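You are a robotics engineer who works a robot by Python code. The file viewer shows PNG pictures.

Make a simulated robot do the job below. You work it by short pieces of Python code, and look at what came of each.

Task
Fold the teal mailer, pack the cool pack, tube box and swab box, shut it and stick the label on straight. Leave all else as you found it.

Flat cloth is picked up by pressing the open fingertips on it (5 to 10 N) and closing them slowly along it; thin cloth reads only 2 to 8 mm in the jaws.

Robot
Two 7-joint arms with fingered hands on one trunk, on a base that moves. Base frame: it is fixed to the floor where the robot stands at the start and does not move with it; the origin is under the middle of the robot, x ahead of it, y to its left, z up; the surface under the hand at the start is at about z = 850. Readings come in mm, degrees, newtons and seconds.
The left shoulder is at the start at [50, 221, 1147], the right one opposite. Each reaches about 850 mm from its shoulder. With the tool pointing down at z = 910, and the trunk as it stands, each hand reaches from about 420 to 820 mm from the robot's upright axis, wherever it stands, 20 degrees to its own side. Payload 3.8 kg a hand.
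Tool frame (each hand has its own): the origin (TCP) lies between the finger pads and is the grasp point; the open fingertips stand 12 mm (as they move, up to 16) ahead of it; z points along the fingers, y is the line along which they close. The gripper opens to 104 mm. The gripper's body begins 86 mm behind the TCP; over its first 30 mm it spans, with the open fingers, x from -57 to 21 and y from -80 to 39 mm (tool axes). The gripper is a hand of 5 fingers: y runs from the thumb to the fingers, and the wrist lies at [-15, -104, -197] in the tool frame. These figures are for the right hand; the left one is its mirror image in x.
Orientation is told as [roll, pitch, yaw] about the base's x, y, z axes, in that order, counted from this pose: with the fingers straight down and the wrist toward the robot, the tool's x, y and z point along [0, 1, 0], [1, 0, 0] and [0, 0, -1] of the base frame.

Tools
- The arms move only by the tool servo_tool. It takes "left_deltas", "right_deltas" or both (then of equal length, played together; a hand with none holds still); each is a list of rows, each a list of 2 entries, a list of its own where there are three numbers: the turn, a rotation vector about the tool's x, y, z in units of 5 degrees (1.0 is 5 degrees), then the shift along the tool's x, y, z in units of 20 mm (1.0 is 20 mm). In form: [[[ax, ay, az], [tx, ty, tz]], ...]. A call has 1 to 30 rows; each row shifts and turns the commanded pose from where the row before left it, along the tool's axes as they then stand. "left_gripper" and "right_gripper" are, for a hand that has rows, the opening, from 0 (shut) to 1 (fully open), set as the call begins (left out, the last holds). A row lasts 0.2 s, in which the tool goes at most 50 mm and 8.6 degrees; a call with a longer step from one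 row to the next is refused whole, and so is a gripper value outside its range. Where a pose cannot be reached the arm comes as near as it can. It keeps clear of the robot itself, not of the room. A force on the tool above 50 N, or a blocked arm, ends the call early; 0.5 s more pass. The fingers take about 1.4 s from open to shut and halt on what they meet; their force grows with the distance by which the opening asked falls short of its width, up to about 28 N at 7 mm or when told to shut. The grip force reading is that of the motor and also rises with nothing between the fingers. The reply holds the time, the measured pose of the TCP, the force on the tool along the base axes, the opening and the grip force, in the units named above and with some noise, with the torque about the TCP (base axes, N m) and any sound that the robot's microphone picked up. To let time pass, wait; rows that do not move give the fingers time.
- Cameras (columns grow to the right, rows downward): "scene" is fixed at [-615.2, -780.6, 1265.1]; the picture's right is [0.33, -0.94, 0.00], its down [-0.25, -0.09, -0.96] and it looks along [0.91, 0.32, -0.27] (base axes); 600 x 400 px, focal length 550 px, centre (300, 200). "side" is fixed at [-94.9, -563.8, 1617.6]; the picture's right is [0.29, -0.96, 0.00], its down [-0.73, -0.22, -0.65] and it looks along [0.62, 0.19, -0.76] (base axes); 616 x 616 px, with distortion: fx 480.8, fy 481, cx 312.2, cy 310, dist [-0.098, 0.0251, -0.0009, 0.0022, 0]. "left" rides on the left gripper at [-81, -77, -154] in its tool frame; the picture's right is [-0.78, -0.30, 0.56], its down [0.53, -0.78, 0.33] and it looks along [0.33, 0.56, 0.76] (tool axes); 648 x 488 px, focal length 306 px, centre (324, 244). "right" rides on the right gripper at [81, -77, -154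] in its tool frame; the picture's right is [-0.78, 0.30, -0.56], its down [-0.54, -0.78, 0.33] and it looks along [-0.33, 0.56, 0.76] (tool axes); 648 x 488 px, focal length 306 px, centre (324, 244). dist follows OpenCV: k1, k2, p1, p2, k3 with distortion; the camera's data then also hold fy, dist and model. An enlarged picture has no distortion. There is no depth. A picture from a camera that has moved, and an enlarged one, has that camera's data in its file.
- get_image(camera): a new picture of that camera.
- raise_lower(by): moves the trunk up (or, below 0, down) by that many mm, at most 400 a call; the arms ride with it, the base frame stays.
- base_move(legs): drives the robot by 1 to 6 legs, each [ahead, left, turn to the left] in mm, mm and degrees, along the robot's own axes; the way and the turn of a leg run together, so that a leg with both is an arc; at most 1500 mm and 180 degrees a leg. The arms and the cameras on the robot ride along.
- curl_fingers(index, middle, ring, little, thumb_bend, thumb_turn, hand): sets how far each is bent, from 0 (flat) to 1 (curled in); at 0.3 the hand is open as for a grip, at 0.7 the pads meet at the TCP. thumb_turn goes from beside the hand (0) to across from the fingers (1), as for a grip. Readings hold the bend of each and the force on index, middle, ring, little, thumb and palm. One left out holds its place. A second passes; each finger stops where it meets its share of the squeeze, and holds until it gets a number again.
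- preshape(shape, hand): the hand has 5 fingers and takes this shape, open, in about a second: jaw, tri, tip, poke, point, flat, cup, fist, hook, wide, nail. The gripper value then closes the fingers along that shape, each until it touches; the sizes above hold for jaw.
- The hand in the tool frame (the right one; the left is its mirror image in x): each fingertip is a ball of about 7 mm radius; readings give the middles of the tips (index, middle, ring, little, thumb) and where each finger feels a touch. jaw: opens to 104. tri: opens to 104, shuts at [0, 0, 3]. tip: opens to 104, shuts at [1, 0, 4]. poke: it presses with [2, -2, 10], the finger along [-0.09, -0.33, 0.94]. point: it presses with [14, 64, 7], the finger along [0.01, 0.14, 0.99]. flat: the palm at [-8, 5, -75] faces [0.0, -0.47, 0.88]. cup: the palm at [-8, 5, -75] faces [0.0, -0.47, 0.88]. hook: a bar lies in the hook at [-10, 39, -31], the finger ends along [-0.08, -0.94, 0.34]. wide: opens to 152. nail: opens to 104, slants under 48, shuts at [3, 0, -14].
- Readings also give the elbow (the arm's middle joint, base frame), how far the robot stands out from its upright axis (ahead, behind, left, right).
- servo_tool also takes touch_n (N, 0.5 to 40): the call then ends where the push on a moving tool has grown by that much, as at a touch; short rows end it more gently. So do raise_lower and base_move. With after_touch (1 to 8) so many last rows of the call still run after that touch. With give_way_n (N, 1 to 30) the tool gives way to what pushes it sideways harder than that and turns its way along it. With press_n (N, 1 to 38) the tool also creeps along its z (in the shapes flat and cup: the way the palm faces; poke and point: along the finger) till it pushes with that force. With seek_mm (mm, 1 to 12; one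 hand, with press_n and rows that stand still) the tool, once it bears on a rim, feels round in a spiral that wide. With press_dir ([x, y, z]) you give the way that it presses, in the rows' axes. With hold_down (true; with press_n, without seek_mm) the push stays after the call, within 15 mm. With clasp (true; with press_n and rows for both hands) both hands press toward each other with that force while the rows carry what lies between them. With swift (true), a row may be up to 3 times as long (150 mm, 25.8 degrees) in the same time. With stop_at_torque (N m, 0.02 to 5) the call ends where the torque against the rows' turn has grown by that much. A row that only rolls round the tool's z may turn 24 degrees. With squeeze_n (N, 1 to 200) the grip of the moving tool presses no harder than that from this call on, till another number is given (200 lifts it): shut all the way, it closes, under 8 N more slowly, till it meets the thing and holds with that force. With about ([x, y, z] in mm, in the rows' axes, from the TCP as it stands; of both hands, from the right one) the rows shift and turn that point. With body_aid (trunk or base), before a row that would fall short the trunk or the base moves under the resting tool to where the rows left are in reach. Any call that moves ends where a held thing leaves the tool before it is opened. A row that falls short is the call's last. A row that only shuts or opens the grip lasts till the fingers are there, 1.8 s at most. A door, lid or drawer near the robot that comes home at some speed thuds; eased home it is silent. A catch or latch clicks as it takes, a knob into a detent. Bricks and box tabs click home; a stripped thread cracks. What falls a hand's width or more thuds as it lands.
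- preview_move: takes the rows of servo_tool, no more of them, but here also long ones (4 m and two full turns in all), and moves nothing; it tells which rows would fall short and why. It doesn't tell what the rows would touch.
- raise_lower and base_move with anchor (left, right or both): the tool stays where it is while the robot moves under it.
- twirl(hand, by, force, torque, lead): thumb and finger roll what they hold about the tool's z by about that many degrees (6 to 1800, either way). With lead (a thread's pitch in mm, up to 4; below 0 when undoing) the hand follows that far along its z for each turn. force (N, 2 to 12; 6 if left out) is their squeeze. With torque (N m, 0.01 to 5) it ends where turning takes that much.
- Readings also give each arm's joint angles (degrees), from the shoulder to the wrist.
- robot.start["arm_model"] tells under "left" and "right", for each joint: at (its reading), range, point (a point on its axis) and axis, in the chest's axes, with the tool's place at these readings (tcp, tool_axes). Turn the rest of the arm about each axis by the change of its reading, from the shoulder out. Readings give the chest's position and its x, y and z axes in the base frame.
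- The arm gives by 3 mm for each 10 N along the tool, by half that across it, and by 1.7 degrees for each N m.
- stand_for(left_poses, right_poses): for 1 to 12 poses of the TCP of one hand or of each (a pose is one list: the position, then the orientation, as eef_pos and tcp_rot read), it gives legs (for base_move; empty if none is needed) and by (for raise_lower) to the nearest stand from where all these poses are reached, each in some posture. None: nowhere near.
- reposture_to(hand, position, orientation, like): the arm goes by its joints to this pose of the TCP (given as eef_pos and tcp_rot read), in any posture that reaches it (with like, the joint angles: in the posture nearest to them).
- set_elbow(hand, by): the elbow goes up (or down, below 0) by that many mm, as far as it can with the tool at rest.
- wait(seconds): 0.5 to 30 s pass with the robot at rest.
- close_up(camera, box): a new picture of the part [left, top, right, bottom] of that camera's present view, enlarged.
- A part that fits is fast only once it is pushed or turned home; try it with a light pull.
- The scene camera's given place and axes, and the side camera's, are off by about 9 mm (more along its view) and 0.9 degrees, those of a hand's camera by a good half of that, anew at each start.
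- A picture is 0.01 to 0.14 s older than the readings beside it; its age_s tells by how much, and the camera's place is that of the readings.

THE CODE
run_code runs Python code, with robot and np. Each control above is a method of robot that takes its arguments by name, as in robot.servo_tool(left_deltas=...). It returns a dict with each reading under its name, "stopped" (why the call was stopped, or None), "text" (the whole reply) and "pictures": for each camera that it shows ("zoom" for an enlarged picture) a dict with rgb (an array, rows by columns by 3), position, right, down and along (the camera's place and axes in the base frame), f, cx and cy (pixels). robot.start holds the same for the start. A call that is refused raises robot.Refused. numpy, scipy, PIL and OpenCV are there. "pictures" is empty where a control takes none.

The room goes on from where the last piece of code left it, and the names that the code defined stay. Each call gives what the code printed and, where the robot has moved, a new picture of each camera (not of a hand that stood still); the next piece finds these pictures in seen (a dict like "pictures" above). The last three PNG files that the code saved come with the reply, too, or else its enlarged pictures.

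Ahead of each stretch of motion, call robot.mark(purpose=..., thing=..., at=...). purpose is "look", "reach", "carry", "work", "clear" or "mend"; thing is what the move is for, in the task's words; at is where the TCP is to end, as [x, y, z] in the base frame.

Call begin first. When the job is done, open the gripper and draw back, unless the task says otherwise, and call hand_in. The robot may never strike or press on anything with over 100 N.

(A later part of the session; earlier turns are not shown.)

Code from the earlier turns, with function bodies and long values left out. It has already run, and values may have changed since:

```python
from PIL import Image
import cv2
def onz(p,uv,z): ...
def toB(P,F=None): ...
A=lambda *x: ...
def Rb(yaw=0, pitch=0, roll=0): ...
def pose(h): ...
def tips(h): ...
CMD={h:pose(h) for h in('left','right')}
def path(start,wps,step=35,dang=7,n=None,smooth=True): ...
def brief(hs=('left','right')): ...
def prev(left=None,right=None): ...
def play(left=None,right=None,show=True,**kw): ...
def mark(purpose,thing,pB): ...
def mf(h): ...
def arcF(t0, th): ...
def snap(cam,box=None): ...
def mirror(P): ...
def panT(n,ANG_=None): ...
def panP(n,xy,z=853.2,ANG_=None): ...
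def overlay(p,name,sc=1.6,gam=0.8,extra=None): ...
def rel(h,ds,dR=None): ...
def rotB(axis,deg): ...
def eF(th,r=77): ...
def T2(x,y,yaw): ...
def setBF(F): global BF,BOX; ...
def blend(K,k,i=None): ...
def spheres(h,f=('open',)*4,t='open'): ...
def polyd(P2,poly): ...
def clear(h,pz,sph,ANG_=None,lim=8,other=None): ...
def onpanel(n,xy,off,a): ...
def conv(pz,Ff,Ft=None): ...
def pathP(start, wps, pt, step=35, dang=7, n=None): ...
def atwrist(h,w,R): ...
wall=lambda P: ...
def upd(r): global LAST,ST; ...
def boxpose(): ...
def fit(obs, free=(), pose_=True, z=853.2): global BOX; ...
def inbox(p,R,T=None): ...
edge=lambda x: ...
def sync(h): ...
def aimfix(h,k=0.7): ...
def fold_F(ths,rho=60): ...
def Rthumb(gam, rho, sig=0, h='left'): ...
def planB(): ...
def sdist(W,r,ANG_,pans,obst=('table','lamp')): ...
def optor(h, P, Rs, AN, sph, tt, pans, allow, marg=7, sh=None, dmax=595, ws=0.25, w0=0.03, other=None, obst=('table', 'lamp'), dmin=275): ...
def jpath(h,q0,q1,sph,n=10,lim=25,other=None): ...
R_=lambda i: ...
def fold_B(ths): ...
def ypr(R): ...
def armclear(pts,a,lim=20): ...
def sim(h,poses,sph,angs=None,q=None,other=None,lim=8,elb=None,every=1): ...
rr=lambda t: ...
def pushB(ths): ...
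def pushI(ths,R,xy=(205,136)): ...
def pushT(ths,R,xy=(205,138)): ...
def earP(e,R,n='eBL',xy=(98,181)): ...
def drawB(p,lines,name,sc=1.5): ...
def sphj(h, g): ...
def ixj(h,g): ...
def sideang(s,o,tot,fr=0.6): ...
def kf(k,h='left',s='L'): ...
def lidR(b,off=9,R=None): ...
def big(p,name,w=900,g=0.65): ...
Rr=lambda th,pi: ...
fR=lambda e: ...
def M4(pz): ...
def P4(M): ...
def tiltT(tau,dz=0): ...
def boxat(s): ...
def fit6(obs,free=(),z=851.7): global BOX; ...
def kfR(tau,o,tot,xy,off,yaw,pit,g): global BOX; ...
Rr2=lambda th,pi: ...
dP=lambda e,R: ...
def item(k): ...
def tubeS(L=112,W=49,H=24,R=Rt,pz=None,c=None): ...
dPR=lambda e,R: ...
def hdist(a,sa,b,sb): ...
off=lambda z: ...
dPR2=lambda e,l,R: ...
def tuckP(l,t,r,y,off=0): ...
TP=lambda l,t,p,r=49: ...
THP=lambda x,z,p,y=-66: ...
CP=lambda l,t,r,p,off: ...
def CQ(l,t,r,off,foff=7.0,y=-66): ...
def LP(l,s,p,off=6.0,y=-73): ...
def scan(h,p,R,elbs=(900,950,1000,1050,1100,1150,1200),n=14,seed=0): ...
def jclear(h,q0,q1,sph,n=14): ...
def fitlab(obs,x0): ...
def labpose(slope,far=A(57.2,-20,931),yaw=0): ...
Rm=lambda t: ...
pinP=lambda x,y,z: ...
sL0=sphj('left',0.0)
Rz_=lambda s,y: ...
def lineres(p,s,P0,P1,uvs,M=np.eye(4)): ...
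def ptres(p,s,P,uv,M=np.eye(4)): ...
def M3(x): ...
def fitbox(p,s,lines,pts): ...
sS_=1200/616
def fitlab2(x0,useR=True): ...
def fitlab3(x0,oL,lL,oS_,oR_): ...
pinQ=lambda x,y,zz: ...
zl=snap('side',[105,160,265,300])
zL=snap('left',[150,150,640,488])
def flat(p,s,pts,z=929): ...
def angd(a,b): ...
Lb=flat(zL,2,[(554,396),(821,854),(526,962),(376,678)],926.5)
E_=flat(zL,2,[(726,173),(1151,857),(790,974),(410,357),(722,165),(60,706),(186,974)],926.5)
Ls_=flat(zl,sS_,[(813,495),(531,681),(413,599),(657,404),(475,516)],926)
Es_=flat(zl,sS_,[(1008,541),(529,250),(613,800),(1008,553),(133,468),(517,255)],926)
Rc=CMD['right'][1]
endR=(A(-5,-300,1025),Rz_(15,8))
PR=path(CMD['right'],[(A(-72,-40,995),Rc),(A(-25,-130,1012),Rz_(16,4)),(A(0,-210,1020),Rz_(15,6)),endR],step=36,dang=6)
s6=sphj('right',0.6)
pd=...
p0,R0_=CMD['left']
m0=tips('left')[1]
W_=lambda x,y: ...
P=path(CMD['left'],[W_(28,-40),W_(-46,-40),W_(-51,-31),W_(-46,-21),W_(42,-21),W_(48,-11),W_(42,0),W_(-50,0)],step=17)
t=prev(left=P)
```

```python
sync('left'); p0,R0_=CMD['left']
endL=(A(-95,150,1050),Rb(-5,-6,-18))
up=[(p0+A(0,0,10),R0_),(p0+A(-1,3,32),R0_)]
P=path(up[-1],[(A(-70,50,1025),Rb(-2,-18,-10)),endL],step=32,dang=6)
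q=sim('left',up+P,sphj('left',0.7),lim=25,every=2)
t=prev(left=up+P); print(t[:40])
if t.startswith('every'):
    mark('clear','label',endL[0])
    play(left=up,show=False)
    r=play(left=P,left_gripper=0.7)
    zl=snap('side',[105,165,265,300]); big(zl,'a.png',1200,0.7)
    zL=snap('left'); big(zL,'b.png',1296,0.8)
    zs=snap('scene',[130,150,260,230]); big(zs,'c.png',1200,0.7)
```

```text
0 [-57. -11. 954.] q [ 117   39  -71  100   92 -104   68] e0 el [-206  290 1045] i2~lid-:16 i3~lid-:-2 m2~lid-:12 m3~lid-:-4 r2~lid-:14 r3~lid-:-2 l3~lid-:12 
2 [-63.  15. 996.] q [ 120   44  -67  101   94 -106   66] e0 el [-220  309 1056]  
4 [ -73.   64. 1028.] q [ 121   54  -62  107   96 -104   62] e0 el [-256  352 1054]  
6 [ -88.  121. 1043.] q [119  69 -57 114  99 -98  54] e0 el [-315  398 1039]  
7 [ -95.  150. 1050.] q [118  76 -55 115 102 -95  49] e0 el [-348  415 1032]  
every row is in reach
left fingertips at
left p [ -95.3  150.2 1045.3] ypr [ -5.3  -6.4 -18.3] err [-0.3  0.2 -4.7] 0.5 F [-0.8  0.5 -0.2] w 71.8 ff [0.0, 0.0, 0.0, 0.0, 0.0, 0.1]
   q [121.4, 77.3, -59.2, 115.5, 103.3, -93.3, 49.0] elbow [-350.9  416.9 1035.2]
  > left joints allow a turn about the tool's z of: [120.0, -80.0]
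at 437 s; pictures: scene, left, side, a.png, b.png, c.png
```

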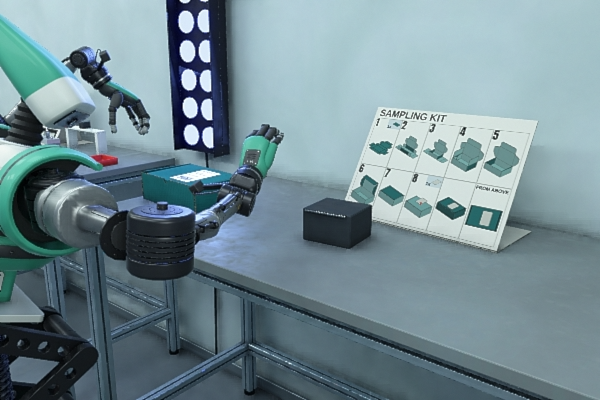

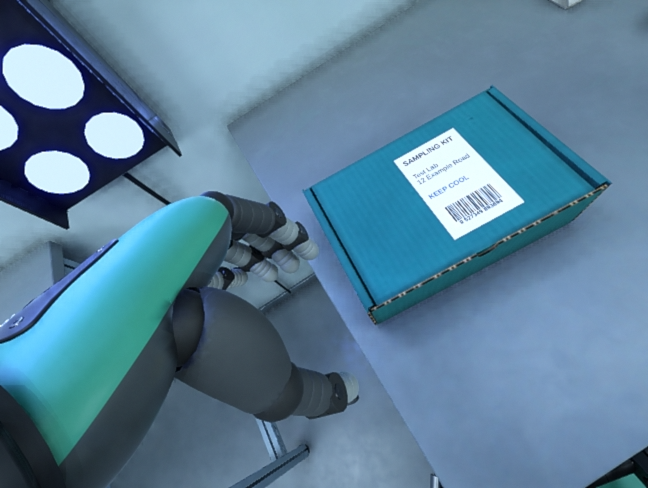

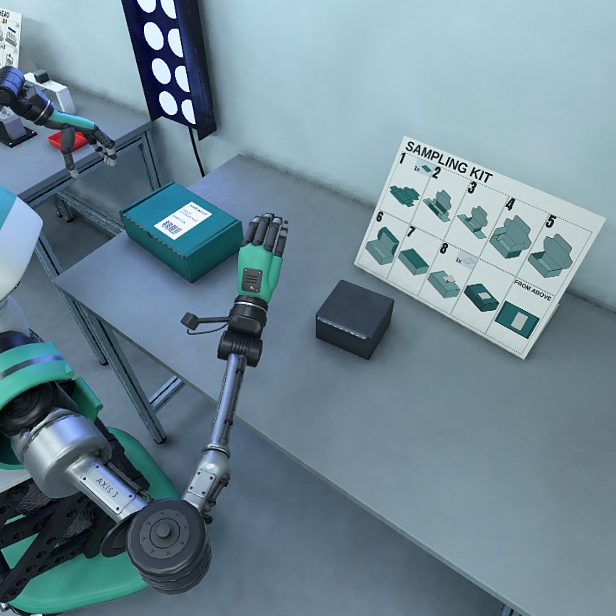

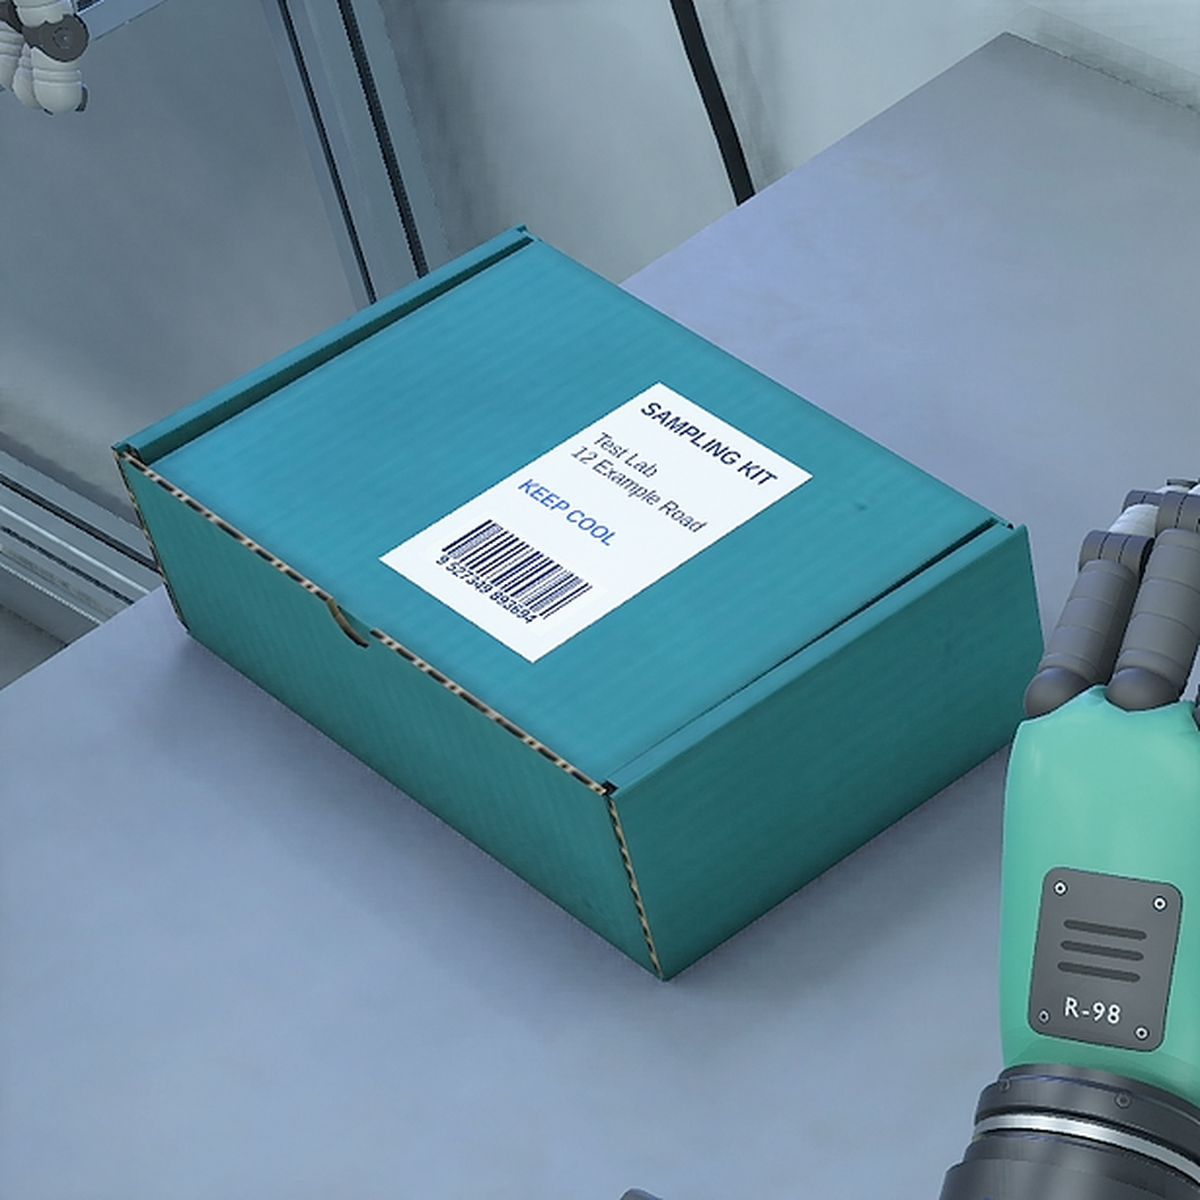

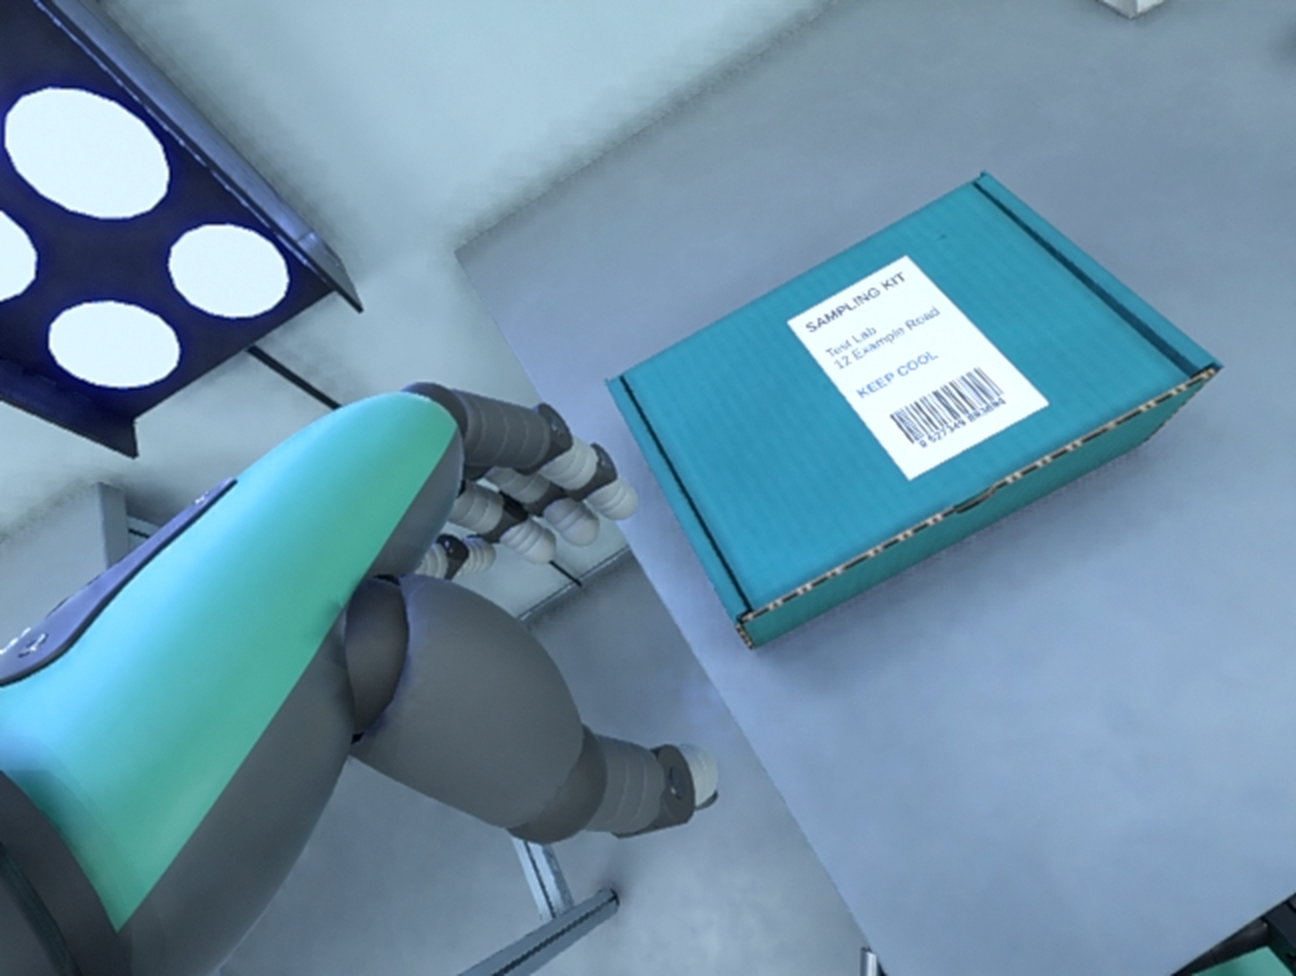

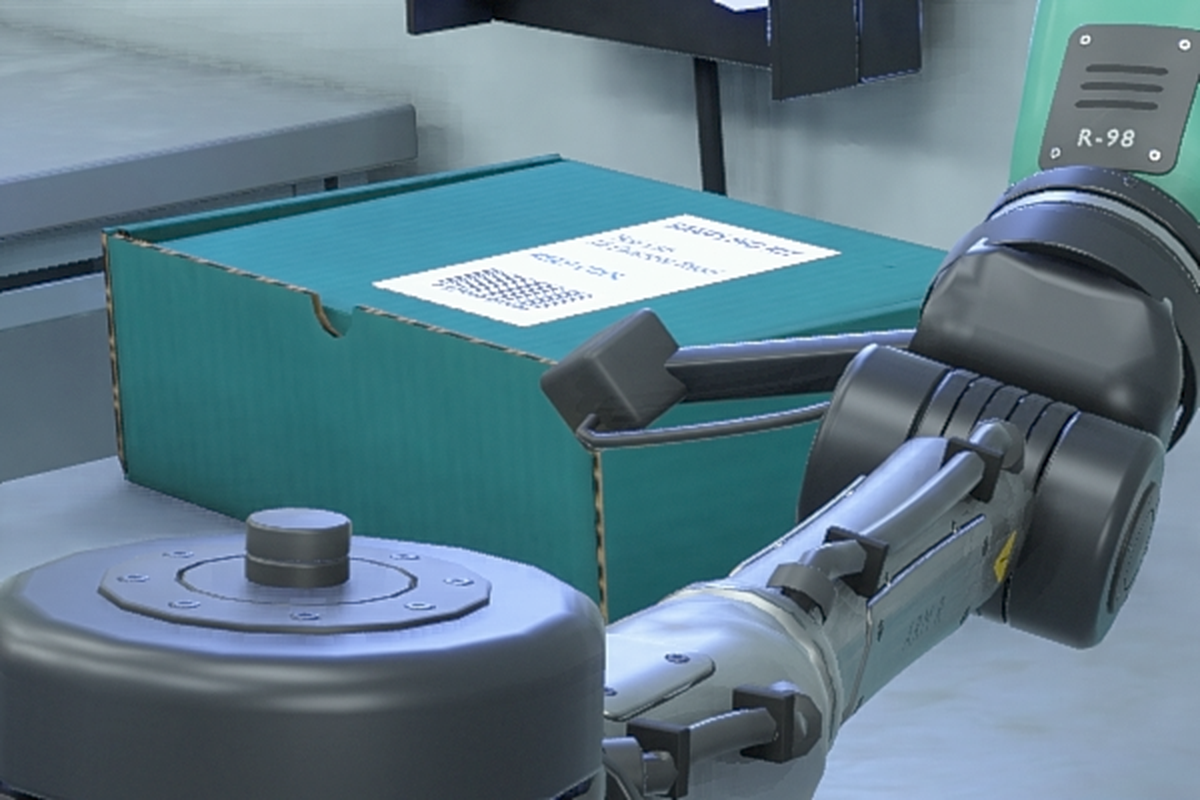

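```python
Hh=cv2.getPerspectiveTransform(np.float32([(606,381),(985,172),(1222,367),(737,622)]),np.float32([(83.5,128),(83.5,-128),(-83.5,-128),(-83.5,128)]))
Lq=cv2.perspectiveTransform(np.float32([[(787,322),(906,256),(1047,403),(910,480)]]),Hh)[0]; print(Lq,Lq.mean(0))
print('label sides',angd(Lq[3],Lq[0]),angd(Lq[2],Lq[1]),'ends',angd(Lq[1],Lq[0])-90,angd(Lq[2],Lq[3])-90)
s0_=robot.start['pictures']['side']['rgb']; s1_=robot.get_image(camera='side')['pictures']['side']['rgb']
Image.fromarray(np.hstack([s0_,s1_])).resize((1600,800),Image.LANCZOS).save('a.png')
```

```text
[[ 57.4  18.9]
 [ 57.9 -58.7]
 [-59.2 -56.9]
 [-61.2  19.3]] [ -1.3 -19.3]
label sides -0.19 -0.88 ends 0.3499999999999943 1.480000000000004
at 437 s; pictures: a.png
```

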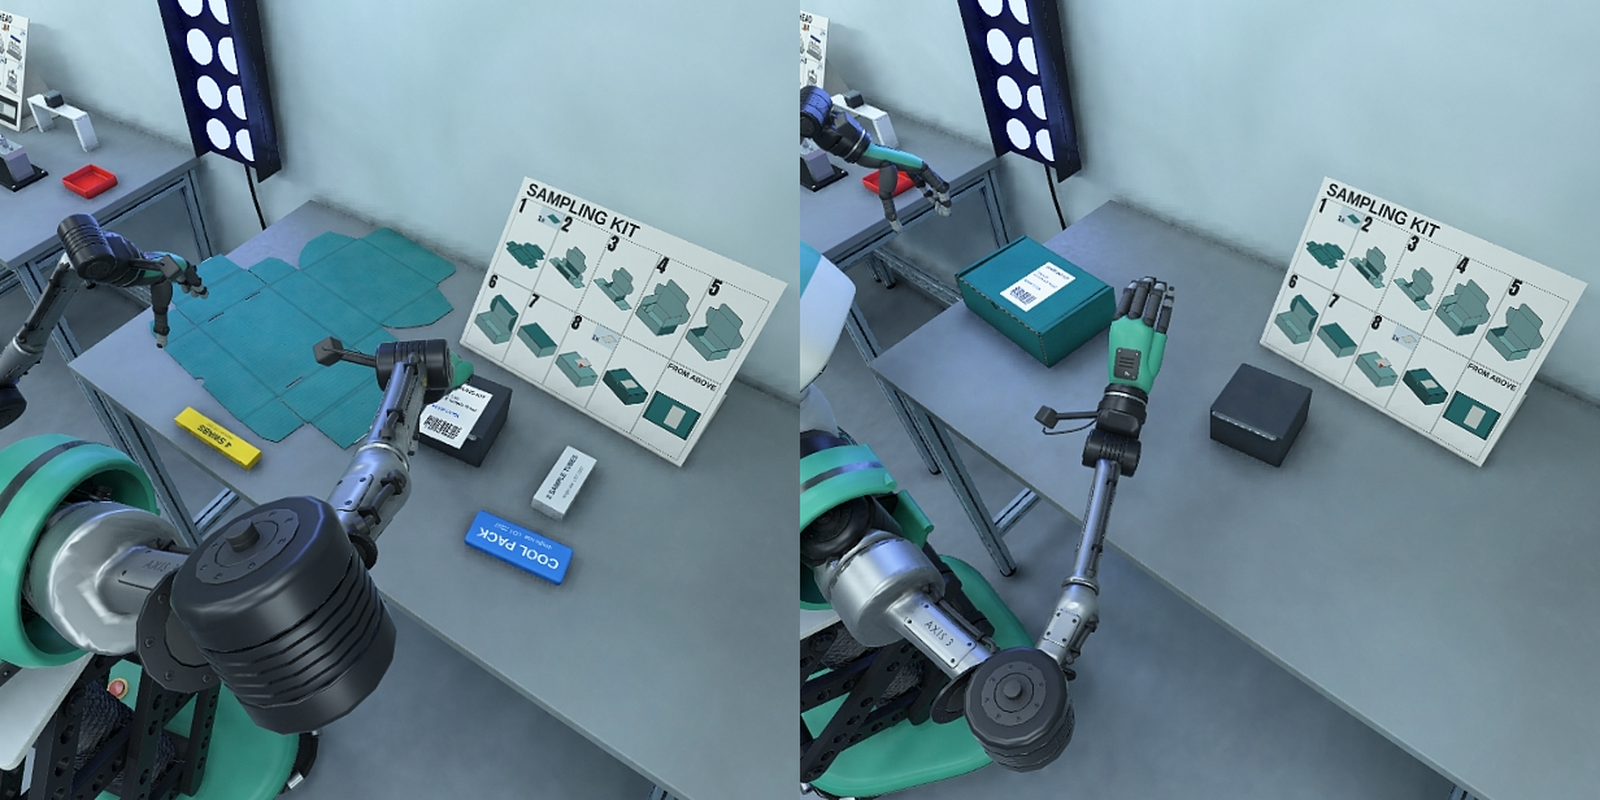

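Request:
hand_in()

```text
Handed in.
```

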